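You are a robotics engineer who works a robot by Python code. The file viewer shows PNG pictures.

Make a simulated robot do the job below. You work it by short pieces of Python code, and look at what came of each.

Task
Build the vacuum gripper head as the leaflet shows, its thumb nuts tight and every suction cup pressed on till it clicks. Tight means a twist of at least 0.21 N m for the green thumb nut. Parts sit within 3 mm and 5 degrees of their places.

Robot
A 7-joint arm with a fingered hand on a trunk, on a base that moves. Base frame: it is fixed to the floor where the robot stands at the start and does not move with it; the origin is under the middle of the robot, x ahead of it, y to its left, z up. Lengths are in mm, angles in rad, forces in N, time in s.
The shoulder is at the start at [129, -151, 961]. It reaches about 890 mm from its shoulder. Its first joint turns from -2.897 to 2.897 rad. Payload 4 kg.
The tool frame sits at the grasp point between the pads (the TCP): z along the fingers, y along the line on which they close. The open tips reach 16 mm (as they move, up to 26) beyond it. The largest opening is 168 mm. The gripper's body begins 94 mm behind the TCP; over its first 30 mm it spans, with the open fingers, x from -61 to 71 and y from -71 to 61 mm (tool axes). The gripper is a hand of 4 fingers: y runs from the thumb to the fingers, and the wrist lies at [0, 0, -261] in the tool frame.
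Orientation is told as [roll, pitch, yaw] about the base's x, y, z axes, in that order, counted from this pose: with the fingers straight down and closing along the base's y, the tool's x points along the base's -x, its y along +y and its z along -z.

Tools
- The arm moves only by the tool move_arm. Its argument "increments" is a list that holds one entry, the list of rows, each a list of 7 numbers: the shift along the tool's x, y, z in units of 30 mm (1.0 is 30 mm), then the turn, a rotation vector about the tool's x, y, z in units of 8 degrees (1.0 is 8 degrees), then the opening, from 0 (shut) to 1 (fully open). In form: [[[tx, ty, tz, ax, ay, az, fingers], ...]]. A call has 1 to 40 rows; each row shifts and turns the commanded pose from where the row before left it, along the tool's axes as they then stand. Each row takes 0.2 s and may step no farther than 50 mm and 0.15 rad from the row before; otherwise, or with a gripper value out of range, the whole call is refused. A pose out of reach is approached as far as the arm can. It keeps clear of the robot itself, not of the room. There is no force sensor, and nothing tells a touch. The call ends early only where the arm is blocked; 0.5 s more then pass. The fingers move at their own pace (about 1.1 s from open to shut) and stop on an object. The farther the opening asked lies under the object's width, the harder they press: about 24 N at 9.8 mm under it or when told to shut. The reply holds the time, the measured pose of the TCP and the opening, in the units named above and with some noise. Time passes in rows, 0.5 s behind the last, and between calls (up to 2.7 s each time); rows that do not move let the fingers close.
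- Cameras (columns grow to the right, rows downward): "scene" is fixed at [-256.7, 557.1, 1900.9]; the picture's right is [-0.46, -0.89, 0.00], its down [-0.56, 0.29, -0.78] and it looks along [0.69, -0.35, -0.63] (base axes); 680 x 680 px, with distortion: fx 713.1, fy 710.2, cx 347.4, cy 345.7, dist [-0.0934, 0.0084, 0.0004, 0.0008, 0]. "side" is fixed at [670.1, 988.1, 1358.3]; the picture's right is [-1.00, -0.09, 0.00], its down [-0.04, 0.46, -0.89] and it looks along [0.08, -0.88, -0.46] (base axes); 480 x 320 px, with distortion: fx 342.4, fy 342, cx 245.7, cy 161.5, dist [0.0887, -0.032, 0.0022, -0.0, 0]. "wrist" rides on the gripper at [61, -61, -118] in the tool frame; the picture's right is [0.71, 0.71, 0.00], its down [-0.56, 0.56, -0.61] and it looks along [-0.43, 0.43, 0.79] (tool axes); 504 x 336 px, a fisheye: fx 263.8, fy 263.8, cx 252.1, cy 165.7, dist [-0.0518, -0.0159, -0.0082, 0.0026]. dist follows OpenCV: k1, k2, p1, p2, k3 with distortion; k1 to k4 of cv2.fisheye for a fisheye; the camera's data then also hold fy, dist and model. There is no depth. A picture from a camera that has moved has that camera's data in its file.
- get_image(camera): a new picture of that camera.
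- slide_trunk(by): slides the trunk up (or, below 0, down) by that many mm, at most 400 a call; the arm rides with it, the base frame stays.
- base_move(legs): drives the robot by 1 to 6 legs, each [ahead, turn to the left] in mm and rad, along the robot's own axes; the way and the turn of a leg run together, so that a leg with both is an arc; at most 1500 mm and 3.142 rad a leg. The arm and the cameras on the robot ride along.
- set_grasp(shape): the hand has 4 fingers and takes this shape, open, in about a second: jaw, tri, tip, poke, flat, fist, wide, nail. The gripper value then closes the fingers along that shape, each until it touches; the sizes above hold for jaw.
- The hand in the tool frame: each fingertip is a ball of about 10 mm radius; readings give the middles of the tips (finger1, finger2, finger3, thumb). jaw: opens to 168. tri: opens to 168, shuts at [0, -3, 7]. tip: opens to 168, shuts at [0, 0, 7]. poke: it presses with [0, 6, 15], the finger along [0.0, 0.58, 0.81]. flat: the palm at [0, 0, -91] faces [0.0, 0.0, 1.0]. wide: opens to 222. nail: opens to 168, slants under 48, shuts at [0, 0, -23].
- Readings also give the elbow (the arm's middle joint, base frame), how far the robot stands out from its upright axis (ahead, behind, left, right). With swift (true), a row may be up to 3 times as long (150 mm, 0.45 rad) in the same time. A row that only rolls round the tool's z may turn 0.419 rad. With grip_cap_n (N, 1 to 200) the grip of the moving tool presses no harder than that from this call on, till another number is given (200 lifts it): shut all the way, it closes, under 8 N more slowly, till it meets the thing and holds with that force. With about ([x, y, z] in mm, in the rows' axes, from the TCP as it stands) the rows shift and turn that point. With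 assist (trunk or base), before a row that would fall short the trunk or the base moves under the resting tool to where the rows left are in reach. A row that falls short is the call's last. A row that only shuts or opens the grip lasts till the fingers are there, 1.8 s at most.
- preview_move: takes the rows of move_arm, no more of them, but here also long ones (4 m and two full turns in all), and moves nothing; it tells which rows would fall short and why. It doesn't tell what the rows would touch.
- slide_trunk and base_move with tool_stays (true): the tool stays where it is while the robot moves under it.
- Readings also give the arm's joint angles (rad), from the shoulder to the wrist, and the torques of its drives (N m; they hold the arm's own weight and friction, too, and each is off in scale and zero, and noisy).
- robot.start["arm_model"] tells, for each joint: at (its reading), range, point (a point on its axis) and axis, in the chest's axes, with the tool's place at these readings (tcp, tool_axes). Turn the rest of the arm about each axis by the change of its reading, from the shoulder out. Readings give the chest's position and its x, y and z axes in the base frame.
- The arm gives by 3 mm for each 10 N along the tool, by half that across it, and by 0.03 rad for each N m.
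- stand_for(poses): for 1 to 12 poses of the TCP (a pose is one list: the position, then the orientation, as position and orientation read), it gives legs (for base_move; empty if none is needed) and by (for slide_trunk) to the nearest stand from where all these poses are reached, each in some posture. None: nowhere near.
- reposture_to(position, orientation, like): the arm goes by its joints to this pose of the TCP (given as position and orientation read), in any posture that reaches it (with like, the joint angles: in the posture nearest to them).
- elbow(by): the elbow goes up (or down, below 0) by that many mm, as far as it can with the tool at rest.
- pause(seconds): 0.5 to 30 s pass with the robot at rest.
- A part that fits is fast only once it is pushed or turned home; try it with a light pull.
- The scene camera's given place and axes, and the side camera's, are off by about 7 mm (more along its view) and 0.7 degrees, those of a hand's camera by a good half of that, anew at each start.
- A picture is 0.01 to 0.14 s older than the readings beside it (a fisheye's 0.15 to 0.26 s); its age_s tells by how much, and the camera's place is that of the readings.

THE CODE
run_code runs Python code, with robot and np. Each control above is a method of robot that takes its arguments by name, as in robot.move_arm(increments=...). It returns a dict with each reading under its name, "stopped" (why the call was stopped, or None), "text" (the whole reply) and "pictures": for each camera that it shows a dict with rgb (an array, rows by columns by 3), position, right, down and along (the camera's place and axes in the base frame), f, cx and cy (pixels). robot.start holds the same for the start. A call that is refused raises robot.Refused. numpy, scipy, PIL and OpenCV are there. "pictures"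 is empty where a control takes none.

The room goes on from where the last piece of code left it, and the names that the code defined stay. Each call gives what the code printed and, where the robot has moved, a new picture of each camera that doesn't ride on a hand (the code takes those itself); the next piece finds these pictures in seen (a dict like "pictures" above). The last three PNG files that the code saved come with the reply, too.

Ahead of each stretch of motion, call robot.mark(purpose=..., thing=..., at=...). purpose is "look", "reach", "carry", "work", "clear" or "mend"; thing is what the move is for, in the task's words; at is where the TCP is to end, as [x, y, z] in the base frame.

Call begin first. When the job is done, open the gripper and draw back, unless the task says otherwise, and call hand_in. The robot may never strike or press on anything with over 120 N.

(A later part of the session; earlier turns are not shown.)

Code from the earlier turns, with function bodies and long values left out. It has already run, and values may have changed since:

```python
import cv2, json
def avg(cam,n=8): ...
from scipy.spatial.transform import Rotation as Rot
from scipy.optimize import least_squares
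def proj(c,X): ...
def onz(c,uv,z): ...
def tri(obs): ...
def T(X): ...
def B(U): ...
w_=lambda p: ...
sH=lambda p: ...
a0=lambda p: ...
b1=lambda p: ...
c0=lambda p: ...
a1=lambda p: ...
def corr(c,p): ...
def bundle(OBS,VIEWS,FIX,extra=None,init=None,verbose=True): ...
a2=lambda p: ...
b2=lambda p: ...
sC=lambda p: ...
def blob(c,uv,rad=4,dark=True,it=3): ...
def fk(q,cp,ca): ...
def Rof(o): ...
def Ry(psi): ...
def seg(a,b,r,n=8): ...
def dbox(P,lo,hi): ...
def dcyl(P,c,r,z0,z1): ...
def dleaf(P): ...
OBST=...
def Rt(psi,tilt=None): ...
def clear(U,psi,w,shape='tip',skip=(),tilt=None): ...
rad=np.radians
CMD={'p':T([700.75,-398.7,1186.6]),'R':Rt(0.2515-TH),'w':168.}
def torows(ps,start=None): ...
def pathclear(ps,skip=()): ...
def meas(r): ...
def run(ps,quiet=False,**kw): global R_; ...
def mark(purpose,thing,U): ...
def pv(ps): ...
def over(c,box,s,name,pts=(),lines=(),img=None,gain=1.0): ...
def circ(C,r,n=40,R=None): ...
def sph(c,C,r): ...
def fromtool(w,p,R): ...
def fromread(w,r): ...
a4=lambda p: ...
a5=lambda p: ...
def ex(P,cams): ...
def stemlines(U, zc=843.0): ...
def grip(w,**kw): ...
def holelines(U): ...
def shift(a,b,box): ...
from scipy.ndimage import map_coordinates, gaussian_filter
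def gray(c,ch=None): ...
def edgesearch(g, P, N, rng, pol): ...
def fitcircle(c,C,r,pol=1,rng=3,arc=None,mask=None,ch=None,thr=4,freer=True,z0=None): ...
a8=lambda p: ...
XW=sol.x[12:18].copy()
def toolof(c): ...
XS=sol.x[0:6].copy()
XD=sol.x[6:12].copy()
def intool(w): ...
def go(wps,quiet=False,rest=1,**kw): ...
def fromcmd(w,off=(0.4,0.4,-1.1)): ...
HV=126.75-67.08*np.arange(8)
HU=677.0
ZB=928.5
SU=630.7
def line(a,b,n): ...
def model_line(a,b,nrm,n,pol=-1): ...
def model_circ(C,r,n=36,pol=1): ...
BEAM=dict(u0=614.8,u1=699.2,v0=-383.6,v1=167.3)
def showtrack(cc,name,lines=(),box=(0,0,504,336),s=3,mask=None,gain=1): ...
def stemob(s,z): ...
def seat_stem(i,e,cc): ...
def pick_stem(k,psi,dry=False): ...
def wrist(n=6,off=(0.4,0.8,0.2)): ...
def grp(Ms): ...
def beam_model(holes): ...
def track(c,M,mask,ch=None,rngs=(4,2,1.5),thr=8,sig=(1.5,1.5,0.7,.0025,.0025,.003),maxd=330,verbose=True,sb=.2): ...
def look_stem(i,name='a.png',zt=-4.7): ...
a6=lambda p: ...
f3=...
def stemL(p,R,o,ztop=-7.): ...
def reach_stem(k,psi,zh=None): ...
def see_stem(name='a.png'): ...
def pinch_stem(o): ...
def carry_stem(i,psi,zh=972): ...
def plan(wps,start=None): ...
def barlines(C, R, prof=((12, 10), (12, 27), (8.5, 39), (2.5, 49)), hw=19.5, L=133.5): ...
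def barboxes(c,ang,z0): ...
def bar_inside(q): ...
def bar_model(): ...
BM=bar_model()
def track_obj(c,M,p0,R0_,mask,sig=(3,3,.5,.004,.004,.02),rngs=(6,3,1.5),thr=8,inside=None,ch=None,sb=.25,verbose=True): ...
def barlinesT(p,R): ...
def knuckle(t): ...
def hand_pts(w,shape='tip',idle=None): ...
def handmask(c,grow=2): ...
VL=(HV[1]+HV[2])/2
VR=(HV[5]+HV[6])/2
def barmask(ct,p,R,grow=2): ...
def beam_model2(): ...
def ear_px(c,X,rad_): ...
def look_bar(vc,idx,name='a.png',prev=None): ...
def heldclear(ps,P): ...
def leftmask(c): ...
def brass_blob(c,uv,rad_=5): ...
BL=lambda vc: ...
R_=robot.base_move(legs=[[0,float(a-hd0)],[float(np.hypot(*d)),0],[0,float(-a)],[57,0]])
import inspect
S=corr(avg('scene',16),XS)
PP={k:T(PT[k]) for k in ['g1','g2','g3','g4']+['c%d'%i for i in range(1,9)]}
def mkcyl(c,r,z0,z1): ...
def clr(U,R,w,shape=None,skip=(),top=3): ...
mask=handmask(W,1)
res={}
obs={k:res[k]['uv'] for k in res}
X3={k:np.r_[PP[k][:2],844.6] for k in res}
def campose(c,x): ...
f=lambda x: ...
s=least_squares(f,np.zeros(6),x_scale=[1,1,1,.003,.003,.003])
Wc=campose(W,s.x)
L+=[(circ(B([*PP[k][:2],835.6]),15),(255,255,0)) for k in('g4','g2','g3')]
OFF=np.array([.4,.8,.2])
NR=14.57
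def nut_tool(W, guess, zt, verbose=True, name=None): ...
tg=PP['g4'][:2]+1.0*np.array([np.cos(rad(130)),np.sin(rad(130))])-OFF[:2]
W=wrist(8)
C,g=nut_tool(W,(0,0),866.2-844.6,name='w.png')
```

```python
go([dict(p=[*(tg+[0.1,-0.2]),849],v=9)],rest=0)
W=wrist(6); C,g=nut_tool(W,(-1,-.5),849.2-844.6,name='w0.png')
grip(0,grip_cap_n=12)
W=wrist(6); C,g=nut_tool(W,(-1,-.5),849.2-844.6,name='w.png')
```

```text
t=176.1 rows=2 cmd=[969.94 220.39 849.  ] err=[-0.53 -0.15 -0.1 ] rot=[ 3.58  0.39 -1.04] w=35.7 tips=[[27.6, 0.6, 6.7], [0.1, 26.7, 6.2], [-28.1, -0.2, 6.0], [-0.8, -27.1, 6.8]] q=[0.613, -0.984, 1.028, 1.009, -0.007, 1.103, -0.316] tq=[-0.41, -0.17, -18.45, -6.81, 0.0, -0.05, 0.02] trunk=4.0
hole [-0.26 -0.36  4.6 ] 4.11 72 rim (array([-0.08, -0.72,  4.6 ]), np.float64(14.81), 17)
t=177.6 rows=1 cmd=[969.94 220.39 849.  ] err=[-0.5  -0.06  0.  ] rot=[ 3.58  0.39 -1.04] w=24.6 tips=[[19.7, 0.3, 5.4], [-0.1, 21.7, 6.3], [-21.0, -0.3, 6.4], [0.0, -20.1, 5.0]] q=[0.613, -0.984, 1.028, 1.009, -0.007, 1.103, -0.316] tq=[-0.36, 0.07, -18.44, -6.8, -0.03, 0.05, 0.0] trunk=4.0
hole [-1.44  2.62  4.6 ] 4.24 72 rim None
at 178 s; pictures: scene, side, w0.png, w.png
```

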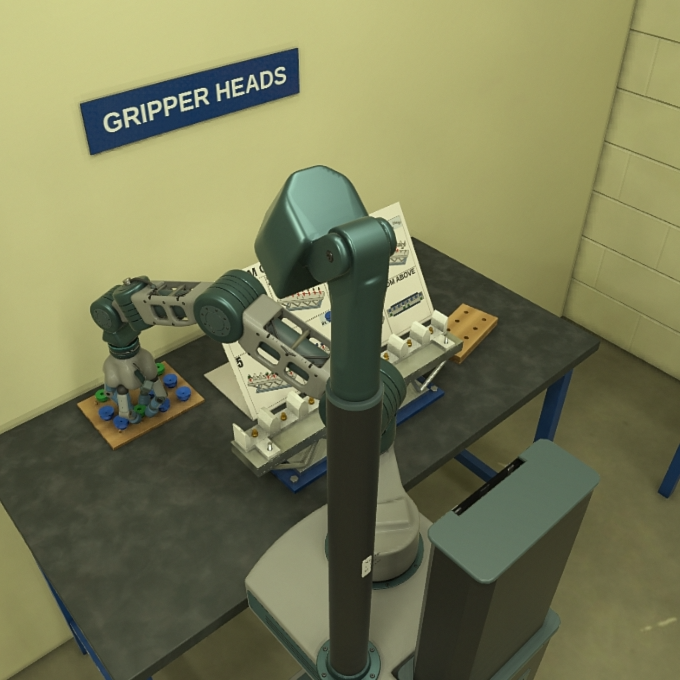

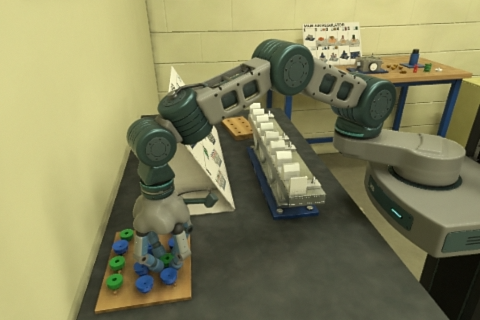

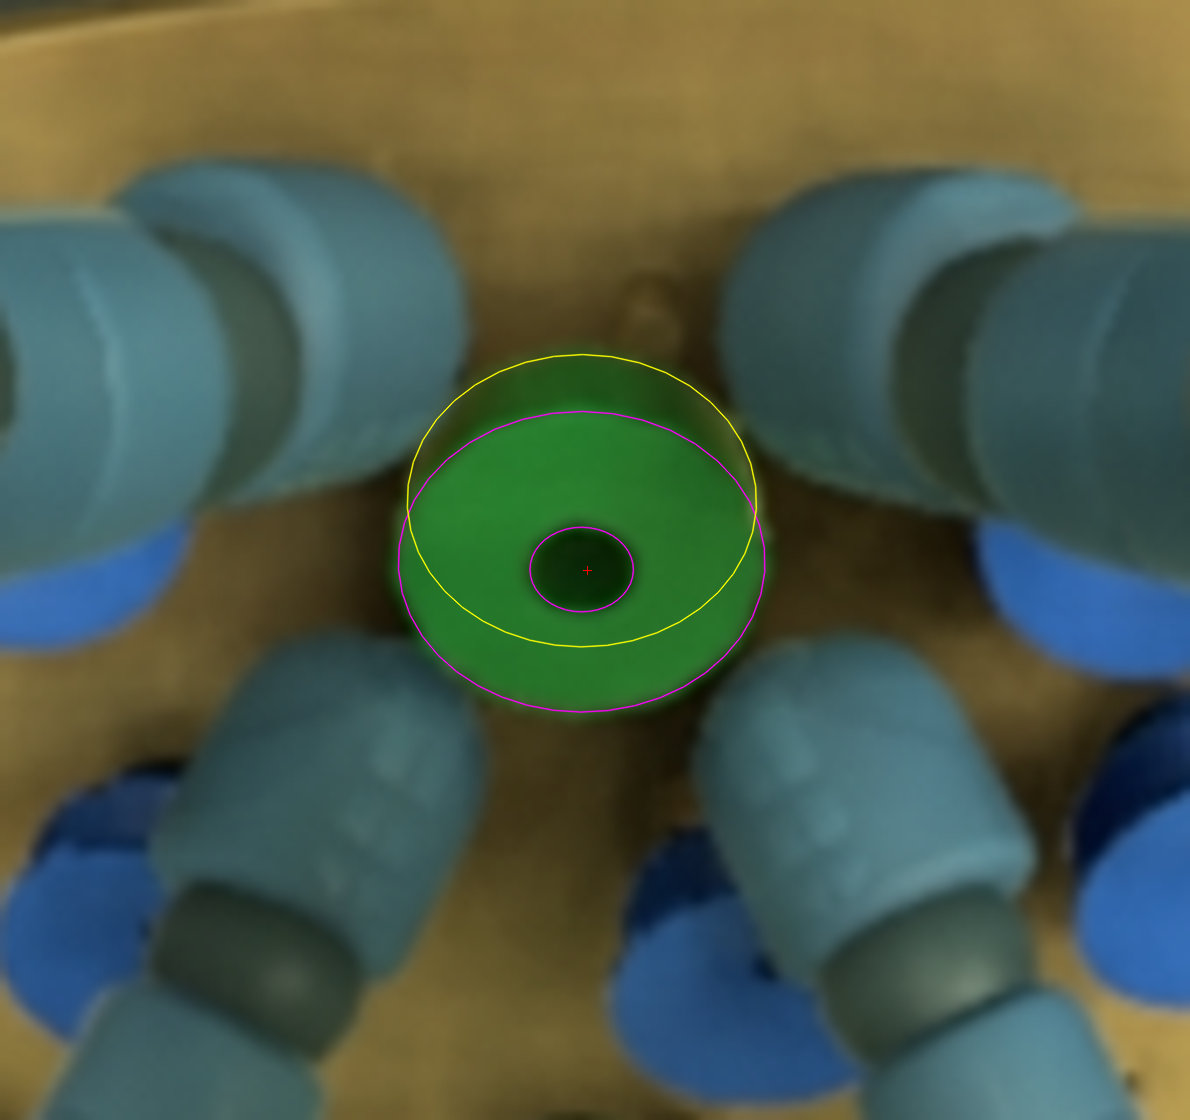

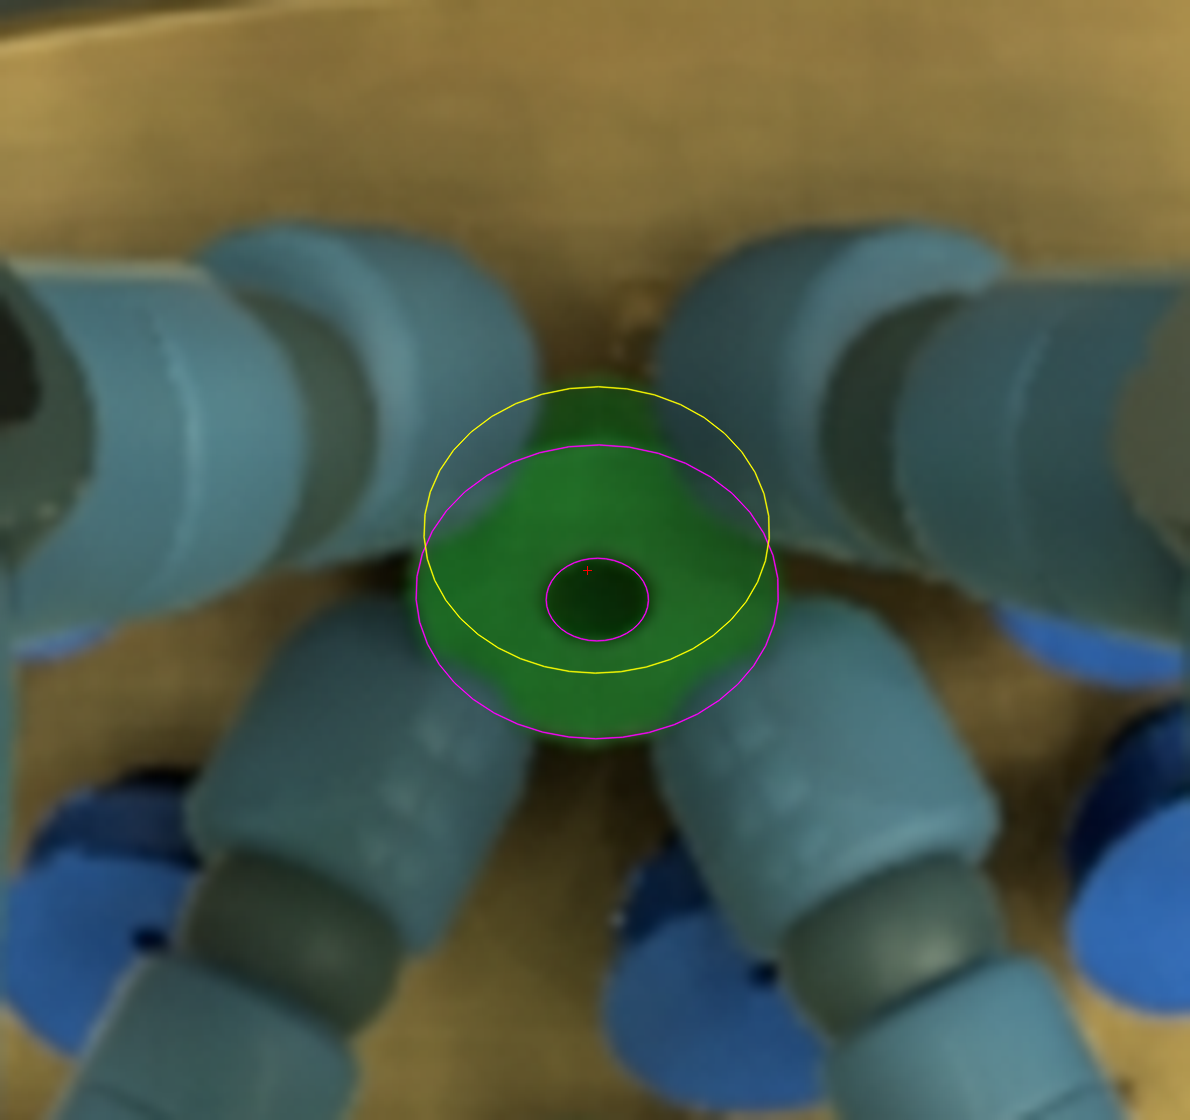

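```python
del OBST['g4']
CMD_w=CMD['w']
wps=[dict(p=[969.9,220.4,885],b=14,v=20),dict(p=[860,222,1000],psi=rad(10),b=50,om=.148),dict(p=[668,170,1022],psi=rad(85),b=35,om=.148),dict(p=[SU-.4,HV[0]-.8,1003],psi=rad(100),b=10,om=.148),dict(p=[SU-.4,HV[0]-.8,990],psi=rad(100))]
ps=plan(wps)
def pv2(ps,w=None):
    qs=[dict(q,w=w) for q in ps] if w else ps
    print(len(ps),pathclear(qs,skip=('tray',)),robot.preview_move(increments=[torows(ps[:40])])['text'])
pv2(ps[3:],23.2) if False else None
print(len(ps),pathclear([dict(q,w=23.2) for q in ps[3:]]),robot.preview_move(increments=[torows(ps)])['text'])
# nut bottom clearance
print(min(min(f(np.array([q['p']-[0,0,14]]))[0]-15 for k,f in OBST.items() if k in('barL','beam','leaf')) for q in ps))
for z in (972,968,964,960,957):
    print(z,[min(clr([SU,HV[0],z],Rt(rad(a)),w,skip=('stud0',),top=1)[0][1] for a in range(0,90,5)) for w in (10,16,23.2,34)])
for a in (105,110,115,120,125):
    p2=plan(wps[:2]+[dict(p=[668,170,1022],psi=rad(85),b=35),dict(p=[SU,HV[0],990],psi=rad(a))]); print(a,robot.preview_move(increments=[torows(p2)])['text'][:120])
```

```text
21 (15.1, 'barL', 17) every row is in reach
fingertips at the last pose, as now bent (base frame): [[585.0, 263.0, 985.0], [557.0, 273.0, 985.0], [568.0, 301.0, 985.0], [595.0, 290.0, 985.0]]
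12.958257885356776
972 [6.8, 4.1, 0.9, -3.5]
968 [4.9, 2.7, -0.4, -5.1]
964 [2.1, 0.4, -1.6, -6.6]
960 [0.0, -2.2, -4.4, -7.9]
957 [-1.0, -3.2, -6.1, -8.7]
105 every row is in reach
fingertips at the last pose, as now bent (base frame): [[587.0, 265.0, 984.0], [559.0, 272.0, 984.
110 every row is in reach
fingertips at the last pose, as now bent (base frame): [[588.0, 266.0, 985.0], [559.0, 271.0, 985.
115 every row is in reach
fingertips at the last pose, as now bent (base frame): [[590.0, 267.0, 984.0], [561.0, 269.0, 984.
120 every row is in reach
fingertips at the last pose, as now bent (base frame): [[591.0, 268.0, 985.0], [562.0, 268.0, 985.
125 would fall short: row 25 (row 25: joint 7 at its end (1 is at the shoulder); short by 4.0 mm and 0.035 rad; another post
at 178 s; pictures: scene, side
```

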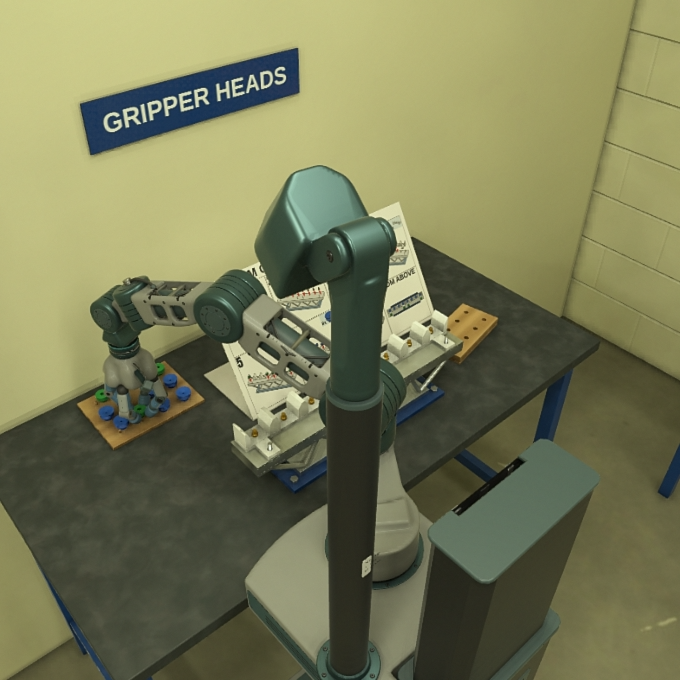

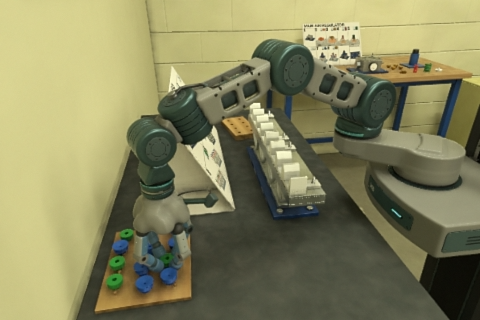

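```python
mark('carry','green thumb nut',[SU,HV[0],972])
go([dict(p=[969.9,220.4,885],b=14,v=20),dict(p=[860,222,1005],psi=rad(10),b=50,om=.148),dict(p=[675,172,1030],psi=rad(88),b=35,om=.148),dict(p=[SU-.4,HV[0]-.8,1018],psi=rad(105),b=8,om=.148),dict(p=[SU-.4,HV[0]-.8,1007])])
W=wrist(8); C,g=nut_tool(W,(-.6,.8),2.2,name='w0.png')
def studlines(i): return [circ(B([SU,HV[i],952]),3.0),circ(B([SU,HV[i],951]),3.9),circ(B([SU,HV[i],936.5]),3.9)]
M=beam_model2(); mk=handmask(W)
cc=track(W,M,mk); showtrack(cc,'w.png',lines=studlines(0))
```

```text
t=182.5 rows=23 cmd=[ 630.3   125.95 1007.  ] err=[-2.25  2.94  0.6 ] rot=[-4.83 -1.28 -4.3 ] w=24.6 tips=[[19.7, 0.3, 5.4], [-0.1, 21.7, 6.3], [-21.0, -0.3, 6.4], [0.0, -20.1, 5.0]] q=[1.281, -1.908, -0.113, 2.157, 0.012, 1.098, -2.78] tq=[-0.21, 0.08, -6.68, -6.81, -0.04, 0.05, 0.03] trunk=4.0
hole [-0.45  1.48  2.2 ] 4.16 72 rim None
track n 170 med 0.05 vis-cmd [ 1.63  0.8  -0.  ] rot [-4.8  -0.31 -2.57] sd [0.33 1.5  0.58] bias [0.04 0.03 0.   0.  ]
at 183 s; pictures: scene, side, w0.png, w.png
```

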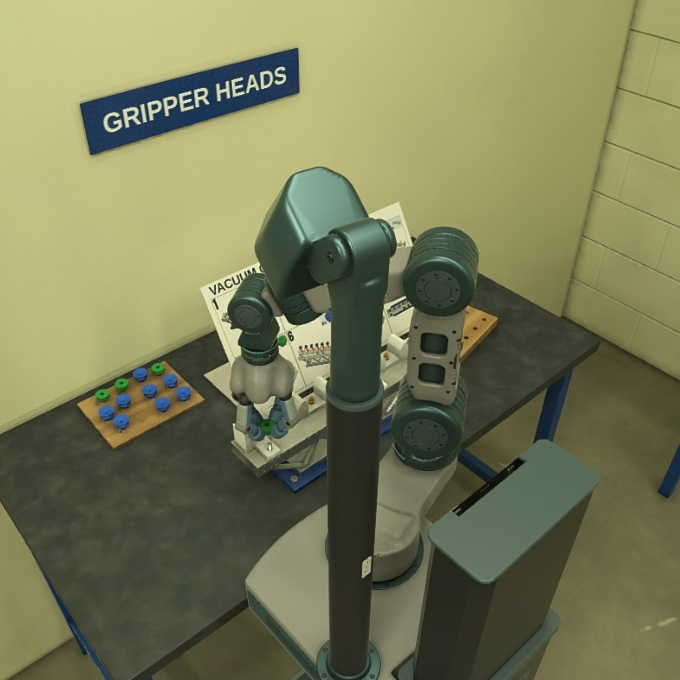

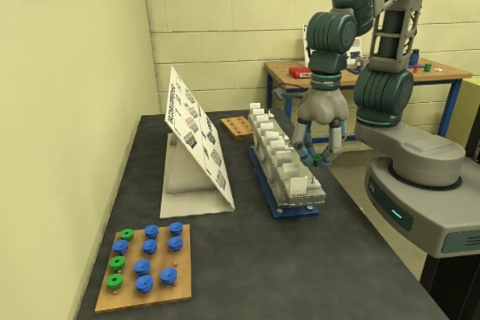

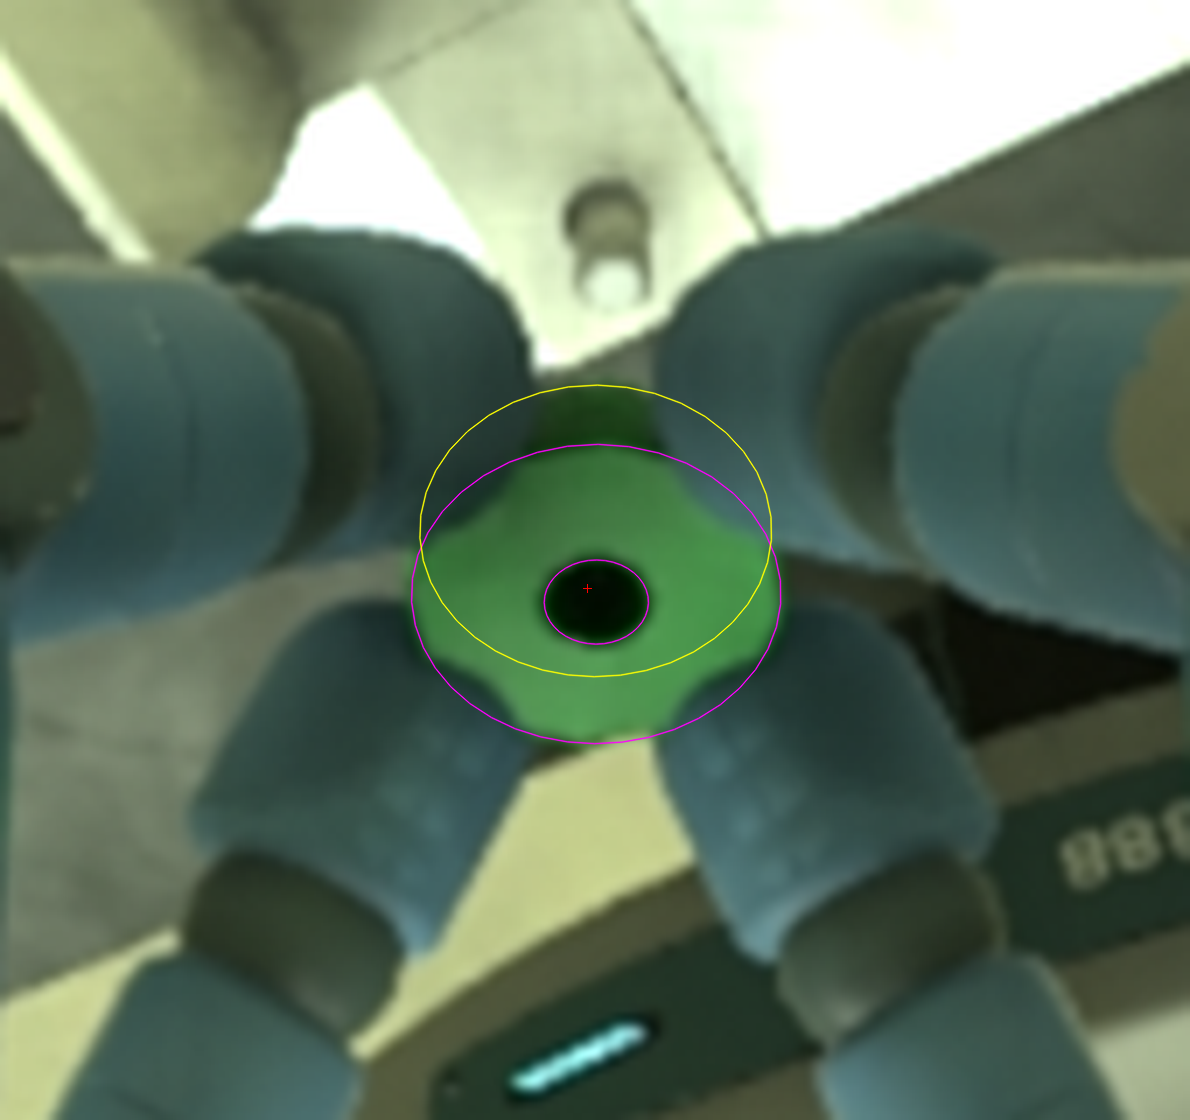

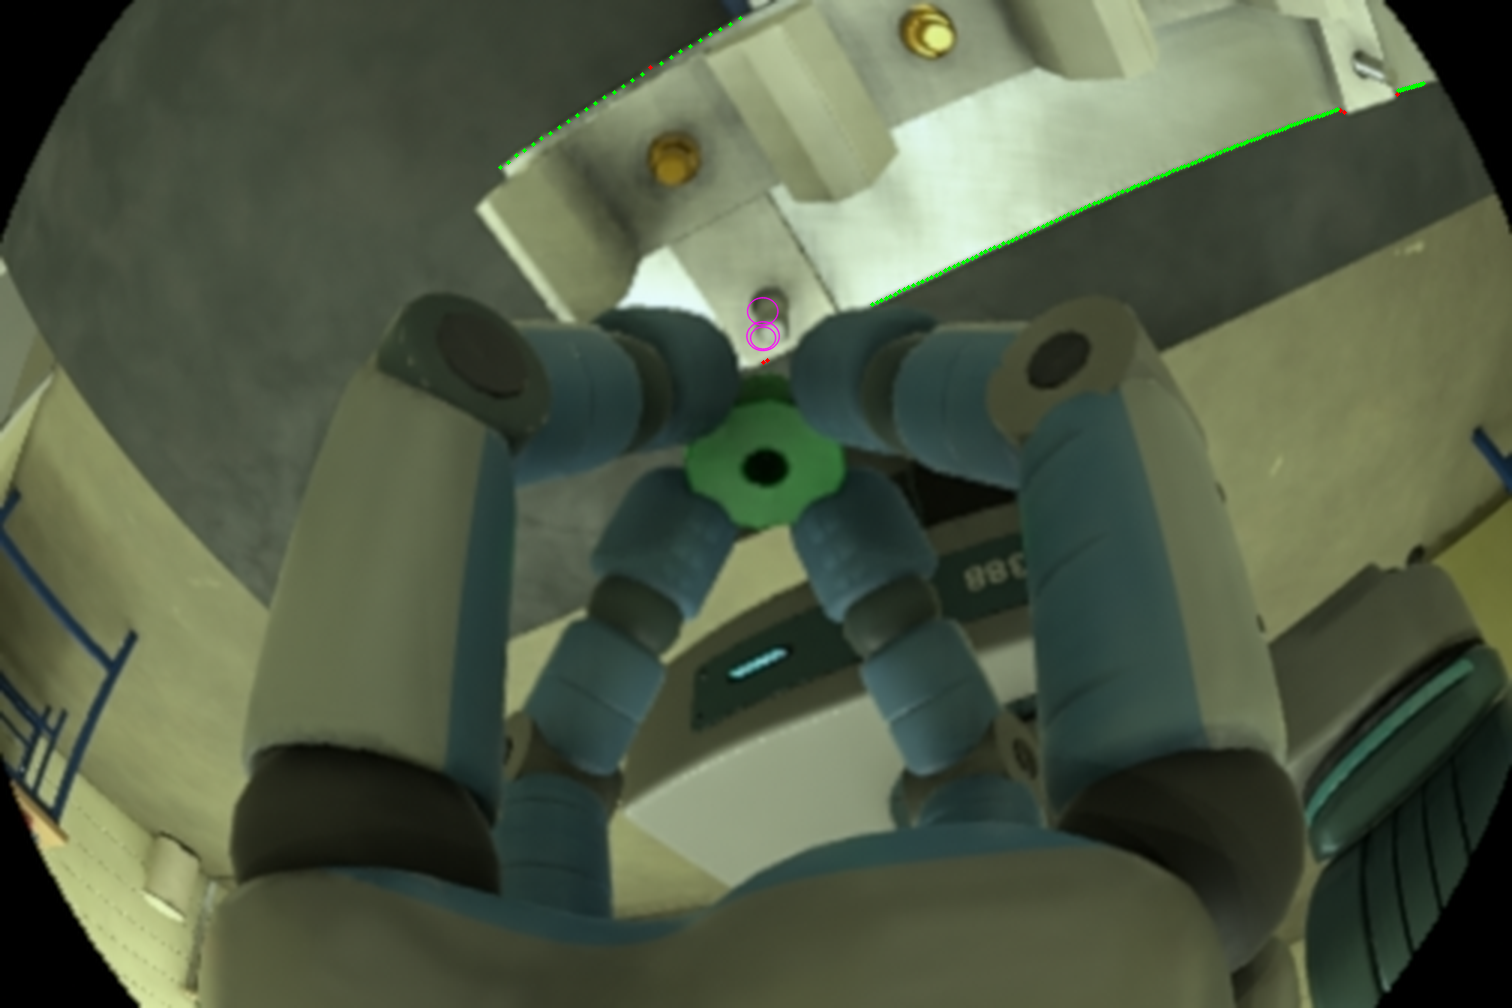

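```python
f=fitcircle(cc,B([SU+.5,HV[0]+2.5,952]),3.0,pol=-1,rng=3); print('stud top',T(f['C'])-[SU,HV[0],952],f['r'],f['n'],f['rms'])
for i in (0,1):
    f2=fitcircle(cc,B([HU,HV[i]+2.5,949.8]),3.2,pol=-1,rng=3); print('stem',i,T(f2['C'])-[HU,HV[i],949.8],f2['r'],f2['n'],f2['rms'])
f3=fitcircle(cc,B([SU+.5,HV[0]+2.5,936.5]),4.6,pol=1,rng=3,arc=[(170,370)]); print('ear hole',T(f3['C'])-[SU,HV[0],936.5],f3['r'],f3['n'],f3['rms'])
over(cc,(235,85,277,127),26,'w.png',lines=[circ(f['C'],f['r']),circ(f['C']-[0,0,1],3.9),circ(f['C']-[0,0,15.5],3.9),circ(f3['C'],f3['r'])])
over(cc,(150,0,400,110),6,'w0.png')
S=corr(avg('scene',12),XS); D=corr(avg('side',12),XD)
over(S,(235,405,300,470),16,'s.png',lines=studlines(0))
print(BM.shape,np.unique(BM[:,7]))
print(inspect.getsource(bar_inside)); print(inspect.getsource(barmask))
```

```text
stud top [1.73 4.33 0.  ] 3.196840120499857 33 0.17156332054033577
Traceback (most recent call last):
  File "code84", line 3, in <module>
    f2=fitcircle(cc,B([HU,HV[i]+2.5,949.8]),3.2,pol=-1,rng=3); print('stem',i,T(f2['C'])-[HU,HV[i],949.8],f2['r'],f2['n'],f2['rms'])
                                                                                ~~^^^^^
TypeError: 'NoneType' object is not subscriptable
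at 183 s; pictures: none, as the robot has not moved
```

```python
def pick(c,uv,z): return T(onz(c,np.array(uv,float),z))
st=pick(cc,(170+612/7-.43,70+283/7-.43),952); print(st-[SU,HV[0],952])
f=fitcircle(cc,B(st),3.0,pol=-1,rng=2); print('stud top',T(f['C'])-[SU,HV[0],952],f['r'],f['n'],f['rms'])
for i,uv in ((0,(674/3,167/3)),(1,(935/3,38/3))):
    g0=pick(cc,np.array(uv)-.33,949.8); f2=fitcircle(cc,B(g0),3.2,pol=-1,rng=2); print('stem',i,g0-[HU,HV[i],949.8],None if f2 is None else (T(f2['C'])-[HU,HV[i],949.8],f2['r'],f2['n'],f2['rms']))
f3=fitcircle(cc,f['C']-[0,0,15.5],4.6,pol=1,rng=2,arc=[(170,370)]); print('ear hole',T(f3['C'])-[SU,HV[0],936.5],f3['r'],f3['n'],f3['rms'])
over(cc,(235,85,277,127),26,'w.png',lines=[circ(f['C'],f['r']),circ(f['C']-[0,0,1],3.9),circ(f['C']-[0,0,15.5],3.9),circ(f3['C'],f3['r'])])
over(cc,(150,0,400,110),6,'w0.png')
S=corr(avg('scene',12),XS); D=corr(avg('side',12),XD)
over(S,(235,405,300,470),16,'s.png',lines=studlines(0))
print(BM.shape,np.unique(BM[:,7]))
```

```text
[[ 0.44 -2.82  0.  ]]
stud top [[ 0.54 -3.07  0.  ]] 2.4088630070842547 63 0.052592830693656535
stem 0 [[ 0.32 -4.16  0.  ]] (array([[-0.12, -2.98,  0.  ]]), np.float64(2.9969779347846326), 72, 0.16271537286611165)
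stem 1 [[-0.02 -2.01  0.  ]] (array([[-0.02, -2.67,  0.  ]]), np.float64(2.9701653264796084), 72, 0.10459312218754037)
ear hole [[ 0.82 -2.71  0.  ]] 4.817974854014337 39 0.033149271345335234
(380, 8) [0. 1. 2. 3. 4. 5. 6. 7. 8. 9.]
at 183 s; pictures: w.png, w0.png, s.png
```

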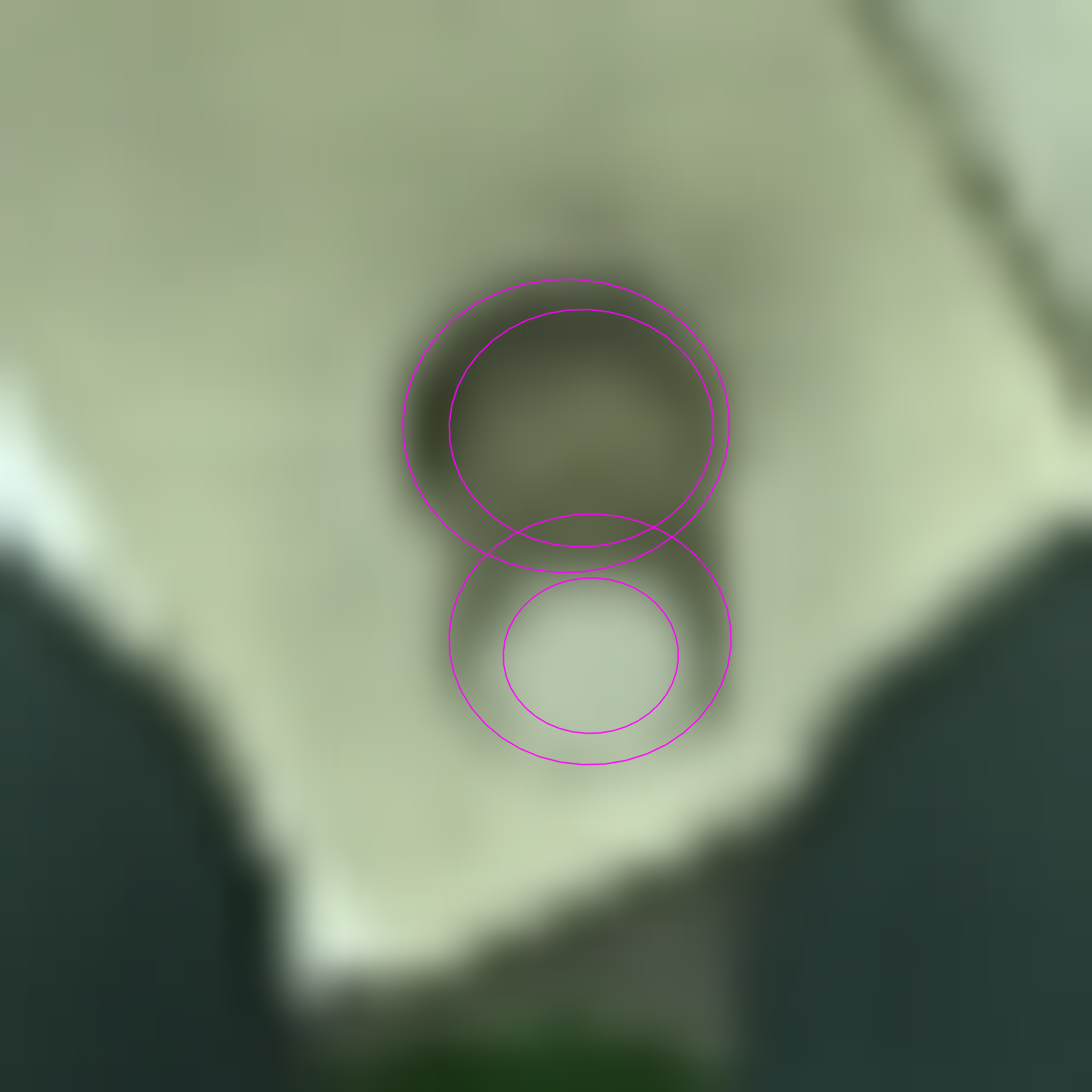

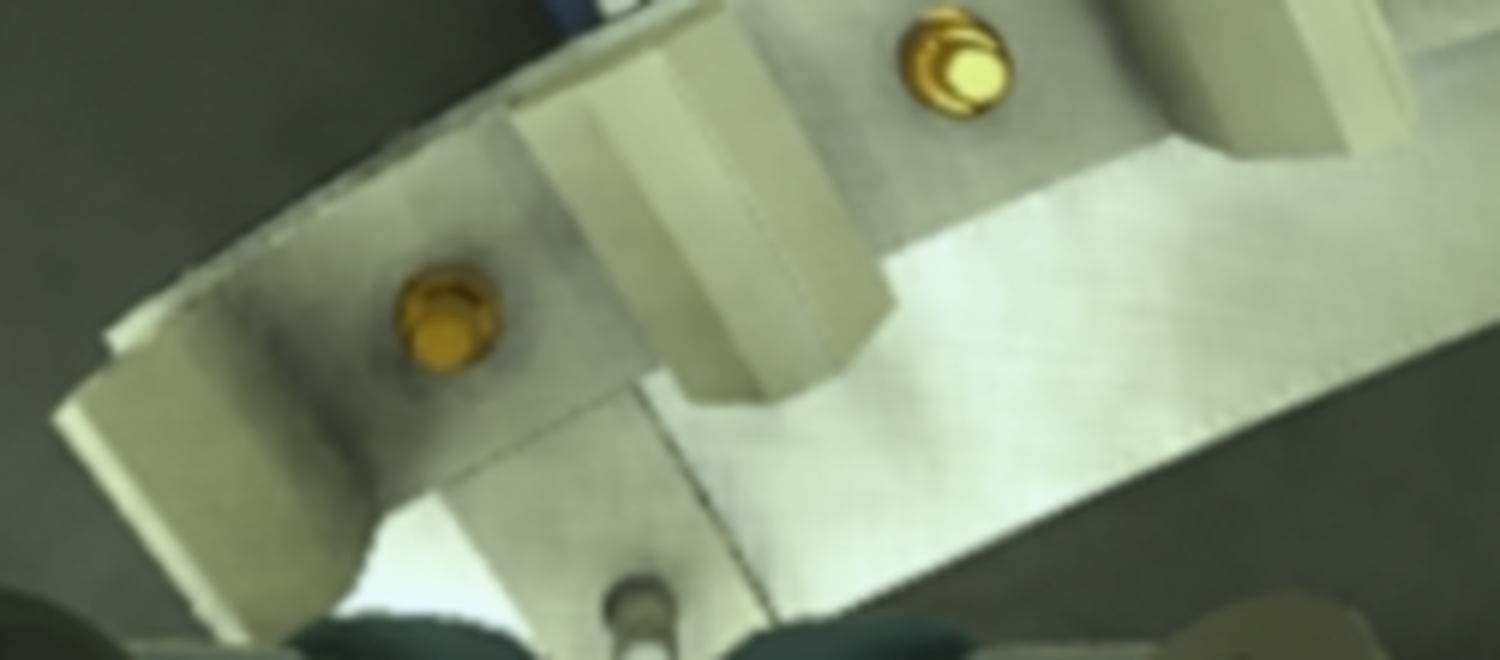

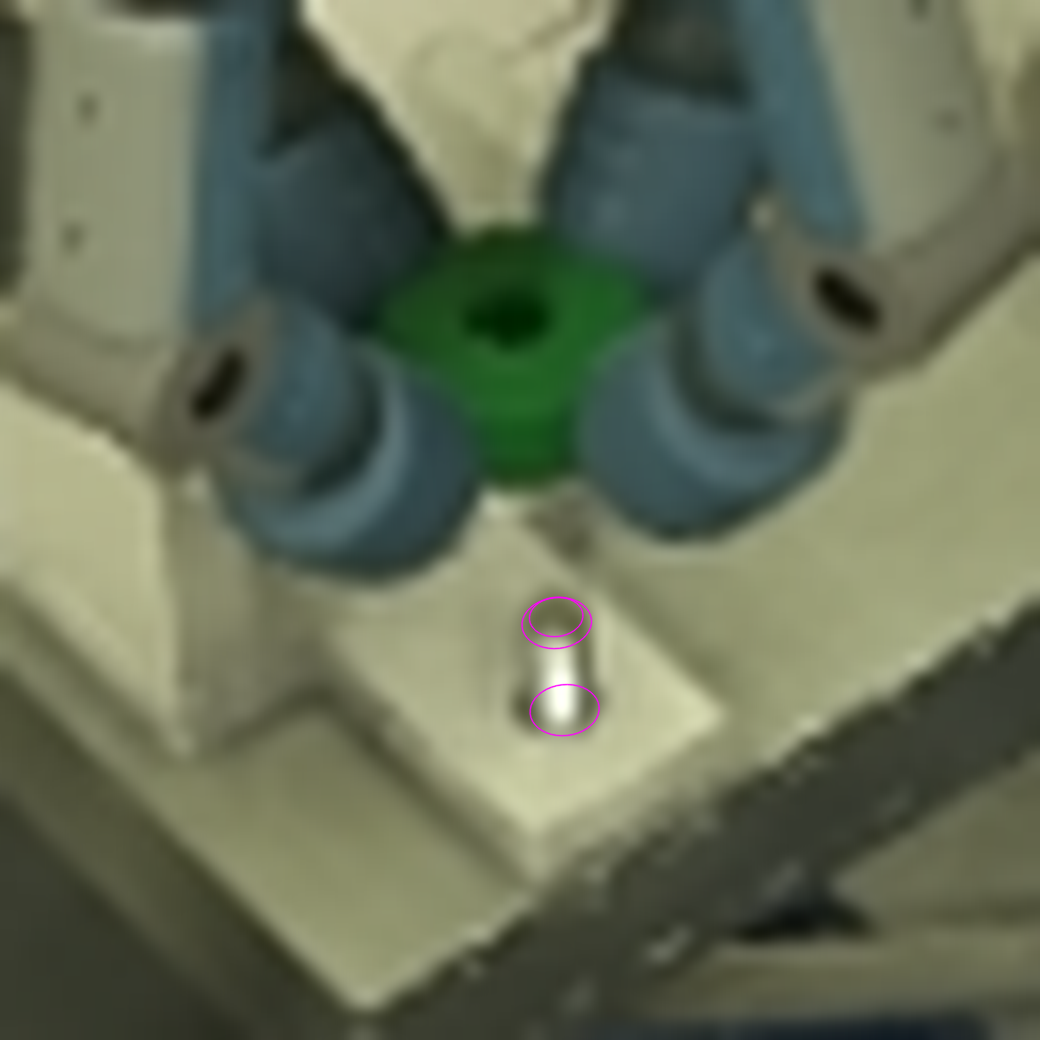

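```python
def occluded(cam,X):
    # does a bar hide table-frame points X from the camera?
    o=T(cam['position']); d=o-X; L=np.linalg.norm(d,axis=1); d=d/L[:,None]; hid=np.zeros(len(X),bool)
    for s in np.arange(2.5,110,1.5):
        P=X+d*s
        for vc in (VL,VR): hid|=bar_inside(P-[HU,vc,ZB])
    return hid
CUPS=set(); NUTS=set()
def asm_model(cam):
    b=BEAM; Ms=[model_line((b['u0']+.2,b['v0']+2,ZB),(b['u0']+.2,b['v1']-2,ZB),(-1,0,0),400),model_line((b['u1'],b['v0']+2,ZB),(b['u1'],b['v1']-2,ZB),(1,0,0),200),
      model_line((b['u0']+2,b['v1'],ZB),(b['u1']-2,b['v1'],ZB),(0,1,0),40),model_line((b['u0']+2,b['v0'],ZB),(b['u1']-2,b['v0'],ZB),(0,-1,0),40)]
    st=[model_circ((HU,HV[i],949.8),3.0,24,-1) for i in range(8) if i not in CUPS]
    if st: Ms.append(np.vstack(st))
    M=grp(Ms); return M[~occluded(cam,M[:,:3])]
def brass_shift(c,mask,verbose=False):
    # coarse shift of the camera from the brass stems' colour
    f=c['f64']; br=np.clip((f[...,0]-f[...,2])/(f.sum(2)+30)-0.16,0,1)*~mask; br=cv2.GaussianBlur(br,(0,0),2.5)
    X=np.array([(HU,HV[i],946.) for i in range(8) if i not in CUPS]); X=X[~occluded(c,X+[0,0,3])&(np.linalg.norm(B(X)-c['position'],axis=1)<260)]
    best=(0,np.zeros(3))
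    if len(X)==0: return best[1]
    for du in np.arange(-6,6.1,.5):
        for dv in np.arange(-7,7.1,.5):
            P=proj(c,B(X-[du,dv,0])); ok=(P[:,0]>1)&(P[:,0]<502)&(P[:,1]>1)&(P[:,1]<334)
            s=map_coordinates(br,[P[ok,1],P[ok,0]],order=1).sum()
            if s>best[0]: best=(s,np.array([du,dv,0]))
    if verbose: print('brass',best)
    return best[1] if best[0]>0.04 else np.zeros(3)
def locate(W,name=None,lines=(),guess=None,extra=None,**kw):
    mk=handmask(W)
    if extra is not None: mk=mk|extra
    c=campose(W,np.r_[np.zeros(3) if guess is None else guess,0,0,0]); d=brass_shift(c,mk); c=campose(c,np.r_[d,0,0,0])
    cc=track(c,asm_model(c),mk,rngs=(3,2,1.5),**kw)
    if name: showtrack(cc,name,lines=lines)
    return cc
cc=locate(W,'w.png',studlines(0))
f=fitcircle(cc,B([SU,HV[0],952]),2.4,pol=-1,rng=2); print('stud top',T(f['C'])-[SU,HV[0],952],f['r'],f['n'],f['rms'])
fh=fitcircle(cc,B(cc['U']+cc['RT']@C),4.1,pol=1,rng=2,ch=(0,1,0))
fs=fitcircle(S,B(cc['U']+cc['RT']@C),4.1,pol=1,rng=2,ch=(0,1,0)); print(T(fh['C']),T(fs['C']),fs['r'])
X=tri([(cc,fh['uv']),(S,fs['uv'])]); print(X)
X=X[0] if isinstance(X,tuple) else X
print('nut top',T(X),'tool',cc['RT'].T@(T(X)-cc['U']))
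print('stud in scene',pick(S,(235+555/16-.47,405+617/16-.47),952)-[SU,HV[0],952])
```

```text
track n 209 med 0.05 vis-cmd [1.71 3.55 0.29] rot [-4.63 -0.72 -2.68] sd [0.18 0.14 0.37] bias [0.05 0.08 0.02 0.  ]
stud top [ 0.52 -0.24  0.  ] 2.412917532983456 63 0.05277162849023567
[ 630.47  129.55 1005.09] [ 627.76  131.12 1005.09] 4.001125250172183
(array([ 576.47,  283.94, 1003.26]), [array([0.06, 0.  ]), array([-0.02,  0.  ])])
nut top [ 629.29  130.17 1003.26] tool [-1.36  2.46  4.03]
stud in scene [[-0.02  0.11  0.  ]]
at 183 s; pictures: w.png
```

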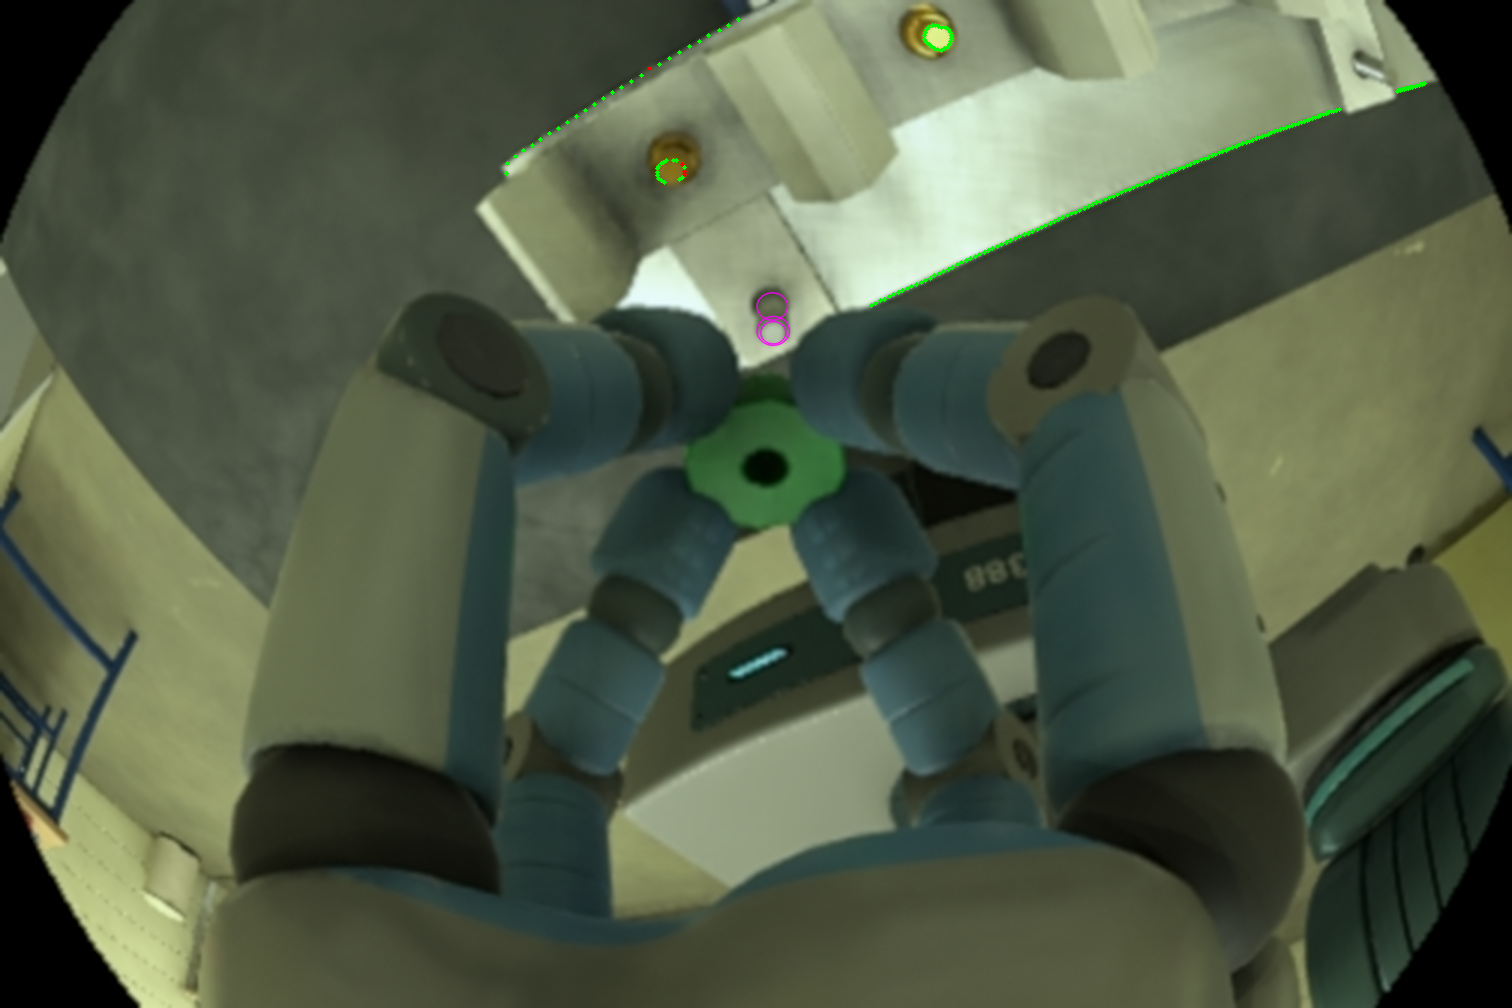

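```python
ct=intool(W['raw'])
G=W['f64']; green=(G[...,1]-0.5*(G[...,0]+G[...,2]))/(G.sum(2)+20)
uvh=proj(ct,C)[0]; print(uvh)
import matplotlib; matplotlib.use('Agg'); import matplotlib.pyplot as plt
fig,ax=plt.subplots(2,1,figsize=(13,10))
ys=np.arange(118,184,.25)
for ch,col in enumerate('rgb'):
    ax[0].plot(ys,np.mean([map_coordinates(G[...,ch],[ys,np.full(len(ys),uvh[0]+d)],order=3) for d in(-1,0,1)],0),col)
xs=np.arange(222,288,.25)
for ch,col in enumerate('rgb'):
    ax[1].plot(xs,np.mean([map_coordinates(G[...,ch],[np.full(len(xs),uvh[1]+d),xs],order=3) for d in(-1.5,-.5,.5)],0),col)
for zt,col in ((2.2,'k'),(4.03,'m')):
    c0=onz(ct,uvh,zt)[0] if np.ndim(onz(ct,uvh,zt))>1 else onz(ct,uvh,zt)
    for dz in (0,9.3):
        P=proj(ct,circ(c0+[0,0,dz],NR,200))
        ax[0].axvline(P[:,1].min(),color=col,lw=.6)
        if dz==0:
            ax[0].axvline(P[:,1].max(),color=col,lw=.6); ax[1].axvline(P[:,0].min(),color=col,lw=.6); ax[1].axvline(P[:,0].max(),color=col,lw=.6)
ax[0].set_ylim(0,140); ax[0].grid(); ax[1].grid(); plt.tight_layout(); plt.savefig('p.png'); plt.close()
Xn=T(X)
over(S,(250,412,284,446),30,'s.png',lines=[circ(B(Xn),NR),circ(B(Xn),4.1),(circ(B(Xn-[0,0,9.3]),NR),(255,255,0))],gain=1.5)
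uv=proj(D,B(Xn))[0]; print(uv)
over(D,(int(uv[0])-14,int(uv[1])-12,int(uv[0])+14,int(uv[1])+16),36,'d.png',lines=[circ(B(Xn),NR),circ(B(Xn),4.1),(circ(B(Xn-[0,0,9.3]),NR),(255,255,0))],gain=1.5)
```

```text
[254.69 155.61]
Traceback (most recent call last):
  File "code87", line 4, in <module>
    import matplotlib; matplotlib.use('Agg'); import matplotlib.pyplot as plt
    ^^^^^^^^^^^^^^^^^
ModuleNotFoundError: No module named 'matplotlib'
at 183 s; pictures: none, as the robot has not moved
```

```python
def prof(G,P): return np.stack([map_coordinates(G[...,ch],[P[:,1],P[:,0]],order=1) for ch in range(3)],1)
ys=np.arange(119,181,1.)
pr=np.mean([prof(G,np.c_[np.full(len(ys),uvh[0]+d),ys]) for d in(-1,0,1)],0)
print(' '.join(f"{int(y)}:{p[0]:.0f},{p[1]:.0f},{p[2]:.0f}" for y,p in zip(ys,pr)))
xs=np.arange(224,287,1.)
pr=np.mean([prof(G,np.c_[xs,np.full(len(xs),uvh[1]+d)]) for d in(-1.5,-.5,.5)],0)
print(' '.join(f"{int(y)}:{p[0]:.0f},{p[1]:.0f},{p[2]:.0f}" for y,p in zip(xs,pr)))
for zt in (1,2.2,4.03):
    c0=np.ravel(onz(ct,uvh,zt)); P=proj(ct,circ(c0,NR,200)); P2=proj(ct,circ(c0+[0,0,9.3],NR,200)); print(zt,c0,P.min(0),P.max(0),P2[:,1].min())
Xn=T(X)
over(S,(250,412,284,446),30,'s.png',lines=[circ(B(Xn),NR),circ(B(Xn),4.1),(circ(B(Xn-[0,0,9.3]),NR),(255,255,0))],gain=1.5)
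uv=proj(D,B(Xn))[0]; print(uv)
over(D,(int(uv[0])-14,int(uv[1])-12,int(uv[0])+14,int(uv[1])+16),36,'d.png',lines=[circ(B(Xn),NR),circ(B(Xn),4.1),(circ(B(Xn-[0,0,9.3]),NR),(255,255,0))],gain=1.5)
over(S,(85,370,175,440),12,'s2.png',lines=[l for k in('g1','g2','g3') for l in (circ(B([*PP[k][:2],844.6]),NR),(circ(B([*PP[k][:2],844.6-9.3]),NR),(255,255,0)))],gain=1.3)
```

```text
119:172,185,155 120:132,144,118 121:85,95,75 122:68,79,60 123:65,80,59 124:56,77,50 125:38,64,34 126:28,56,25 127:24,51,21 128:21,47,18 129:22,46,19 130:21,46,19 131:19,46,17 132:18,48,17 133:25,61,25 134:34,74,35 135:41,83,42 136:43,85,43 137:43,85,43 138:43,86,44 139:45,87,45 140:47,89,47 141:48,90,48 142:50,92,50 143:51,92,51 144:51,93,51 145:52,93,52 146:54,96,54 147:53,96,53 148:44,86,45 149:28,64,30 150:7,32,8 151:0,15,1 152:3,13,3 153:2,10,2 154:2,9,2 155:2,9,1 156:1,9,1 157:1,10,1 158:0,11,0 159:0,13,0 160:0,21,0 161:12,45,14 162:38,81,40 163:62,113,63 164:66,121,67 165:65,121,66 166:64,119,65 167:64,118,65 168:64,117,65 169:64,117,65 170:64,118,65 171:65,118,65 172:65,118,65 173:65,117,64 174:64,112,61 175:62,101,52 176:86,110,66 177:126,139,96 178:145,151,107 179:150,155,109 180:149,155,108
224:48,59,50 225:49,60,51 226:48,62,50 227:43,64,46 228:39,70,41 229:44,84,46 230:48,93,50 231:48,95,49 232:48,96,48 233:48,96,49 234:49,96,49 235:50,97,50 236:50,97,51 237:51,98,51 238:52,99,52 239:52,100,53 240:53,101,53 241:53,101,53 242:53,100,53 243:52,100,53 244:53,100,54 245:51,97,52 246:39,83,41 247:21,60,24 248:5,35,7 249:0,20,1 250:0,15,1 251:2,13,2 252:2,11,1 253:2,10,2 254:2,9,1 255:2,9,1 256:2,9,1 257:2,10,2 258:2,12,2 259:2,15,2 260:1,19,1 261:5,32,5 262:21,59,22 263:44,91,45 264:56,109,57 265:59,114,60 266:58,114,59 267:57,113,58 268:56,113,58 269:56,114,58 270:56,114,58 271:56,114,58 272:55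,113,57 273:55,112,57 274:54,111,57 275:54,112,57 276:53,112,56 277:53,112,56 278:53,114,56 279:52,111,56 280:46,99,50 281:34,74,39 282:27,51,31 283:28,43,32 284:31,42,34 285:32,43,35 286:33,43,37
1 [0.16 0.85 1.  ] [228.   132.73] [281.35 175.93] 123.92645835282559
2.2 [-0.45  1.48  2.2 ] [228.27 132.98] [281.08 175.74] 124.24912241763033
4.03 [-1.38  2.44  4.03] [228.68 133.35] [280.68 175.45] 124.72879088989222
[316.5  157.27]
at 183 s; pictures: s.png, d.png, s2.png
```

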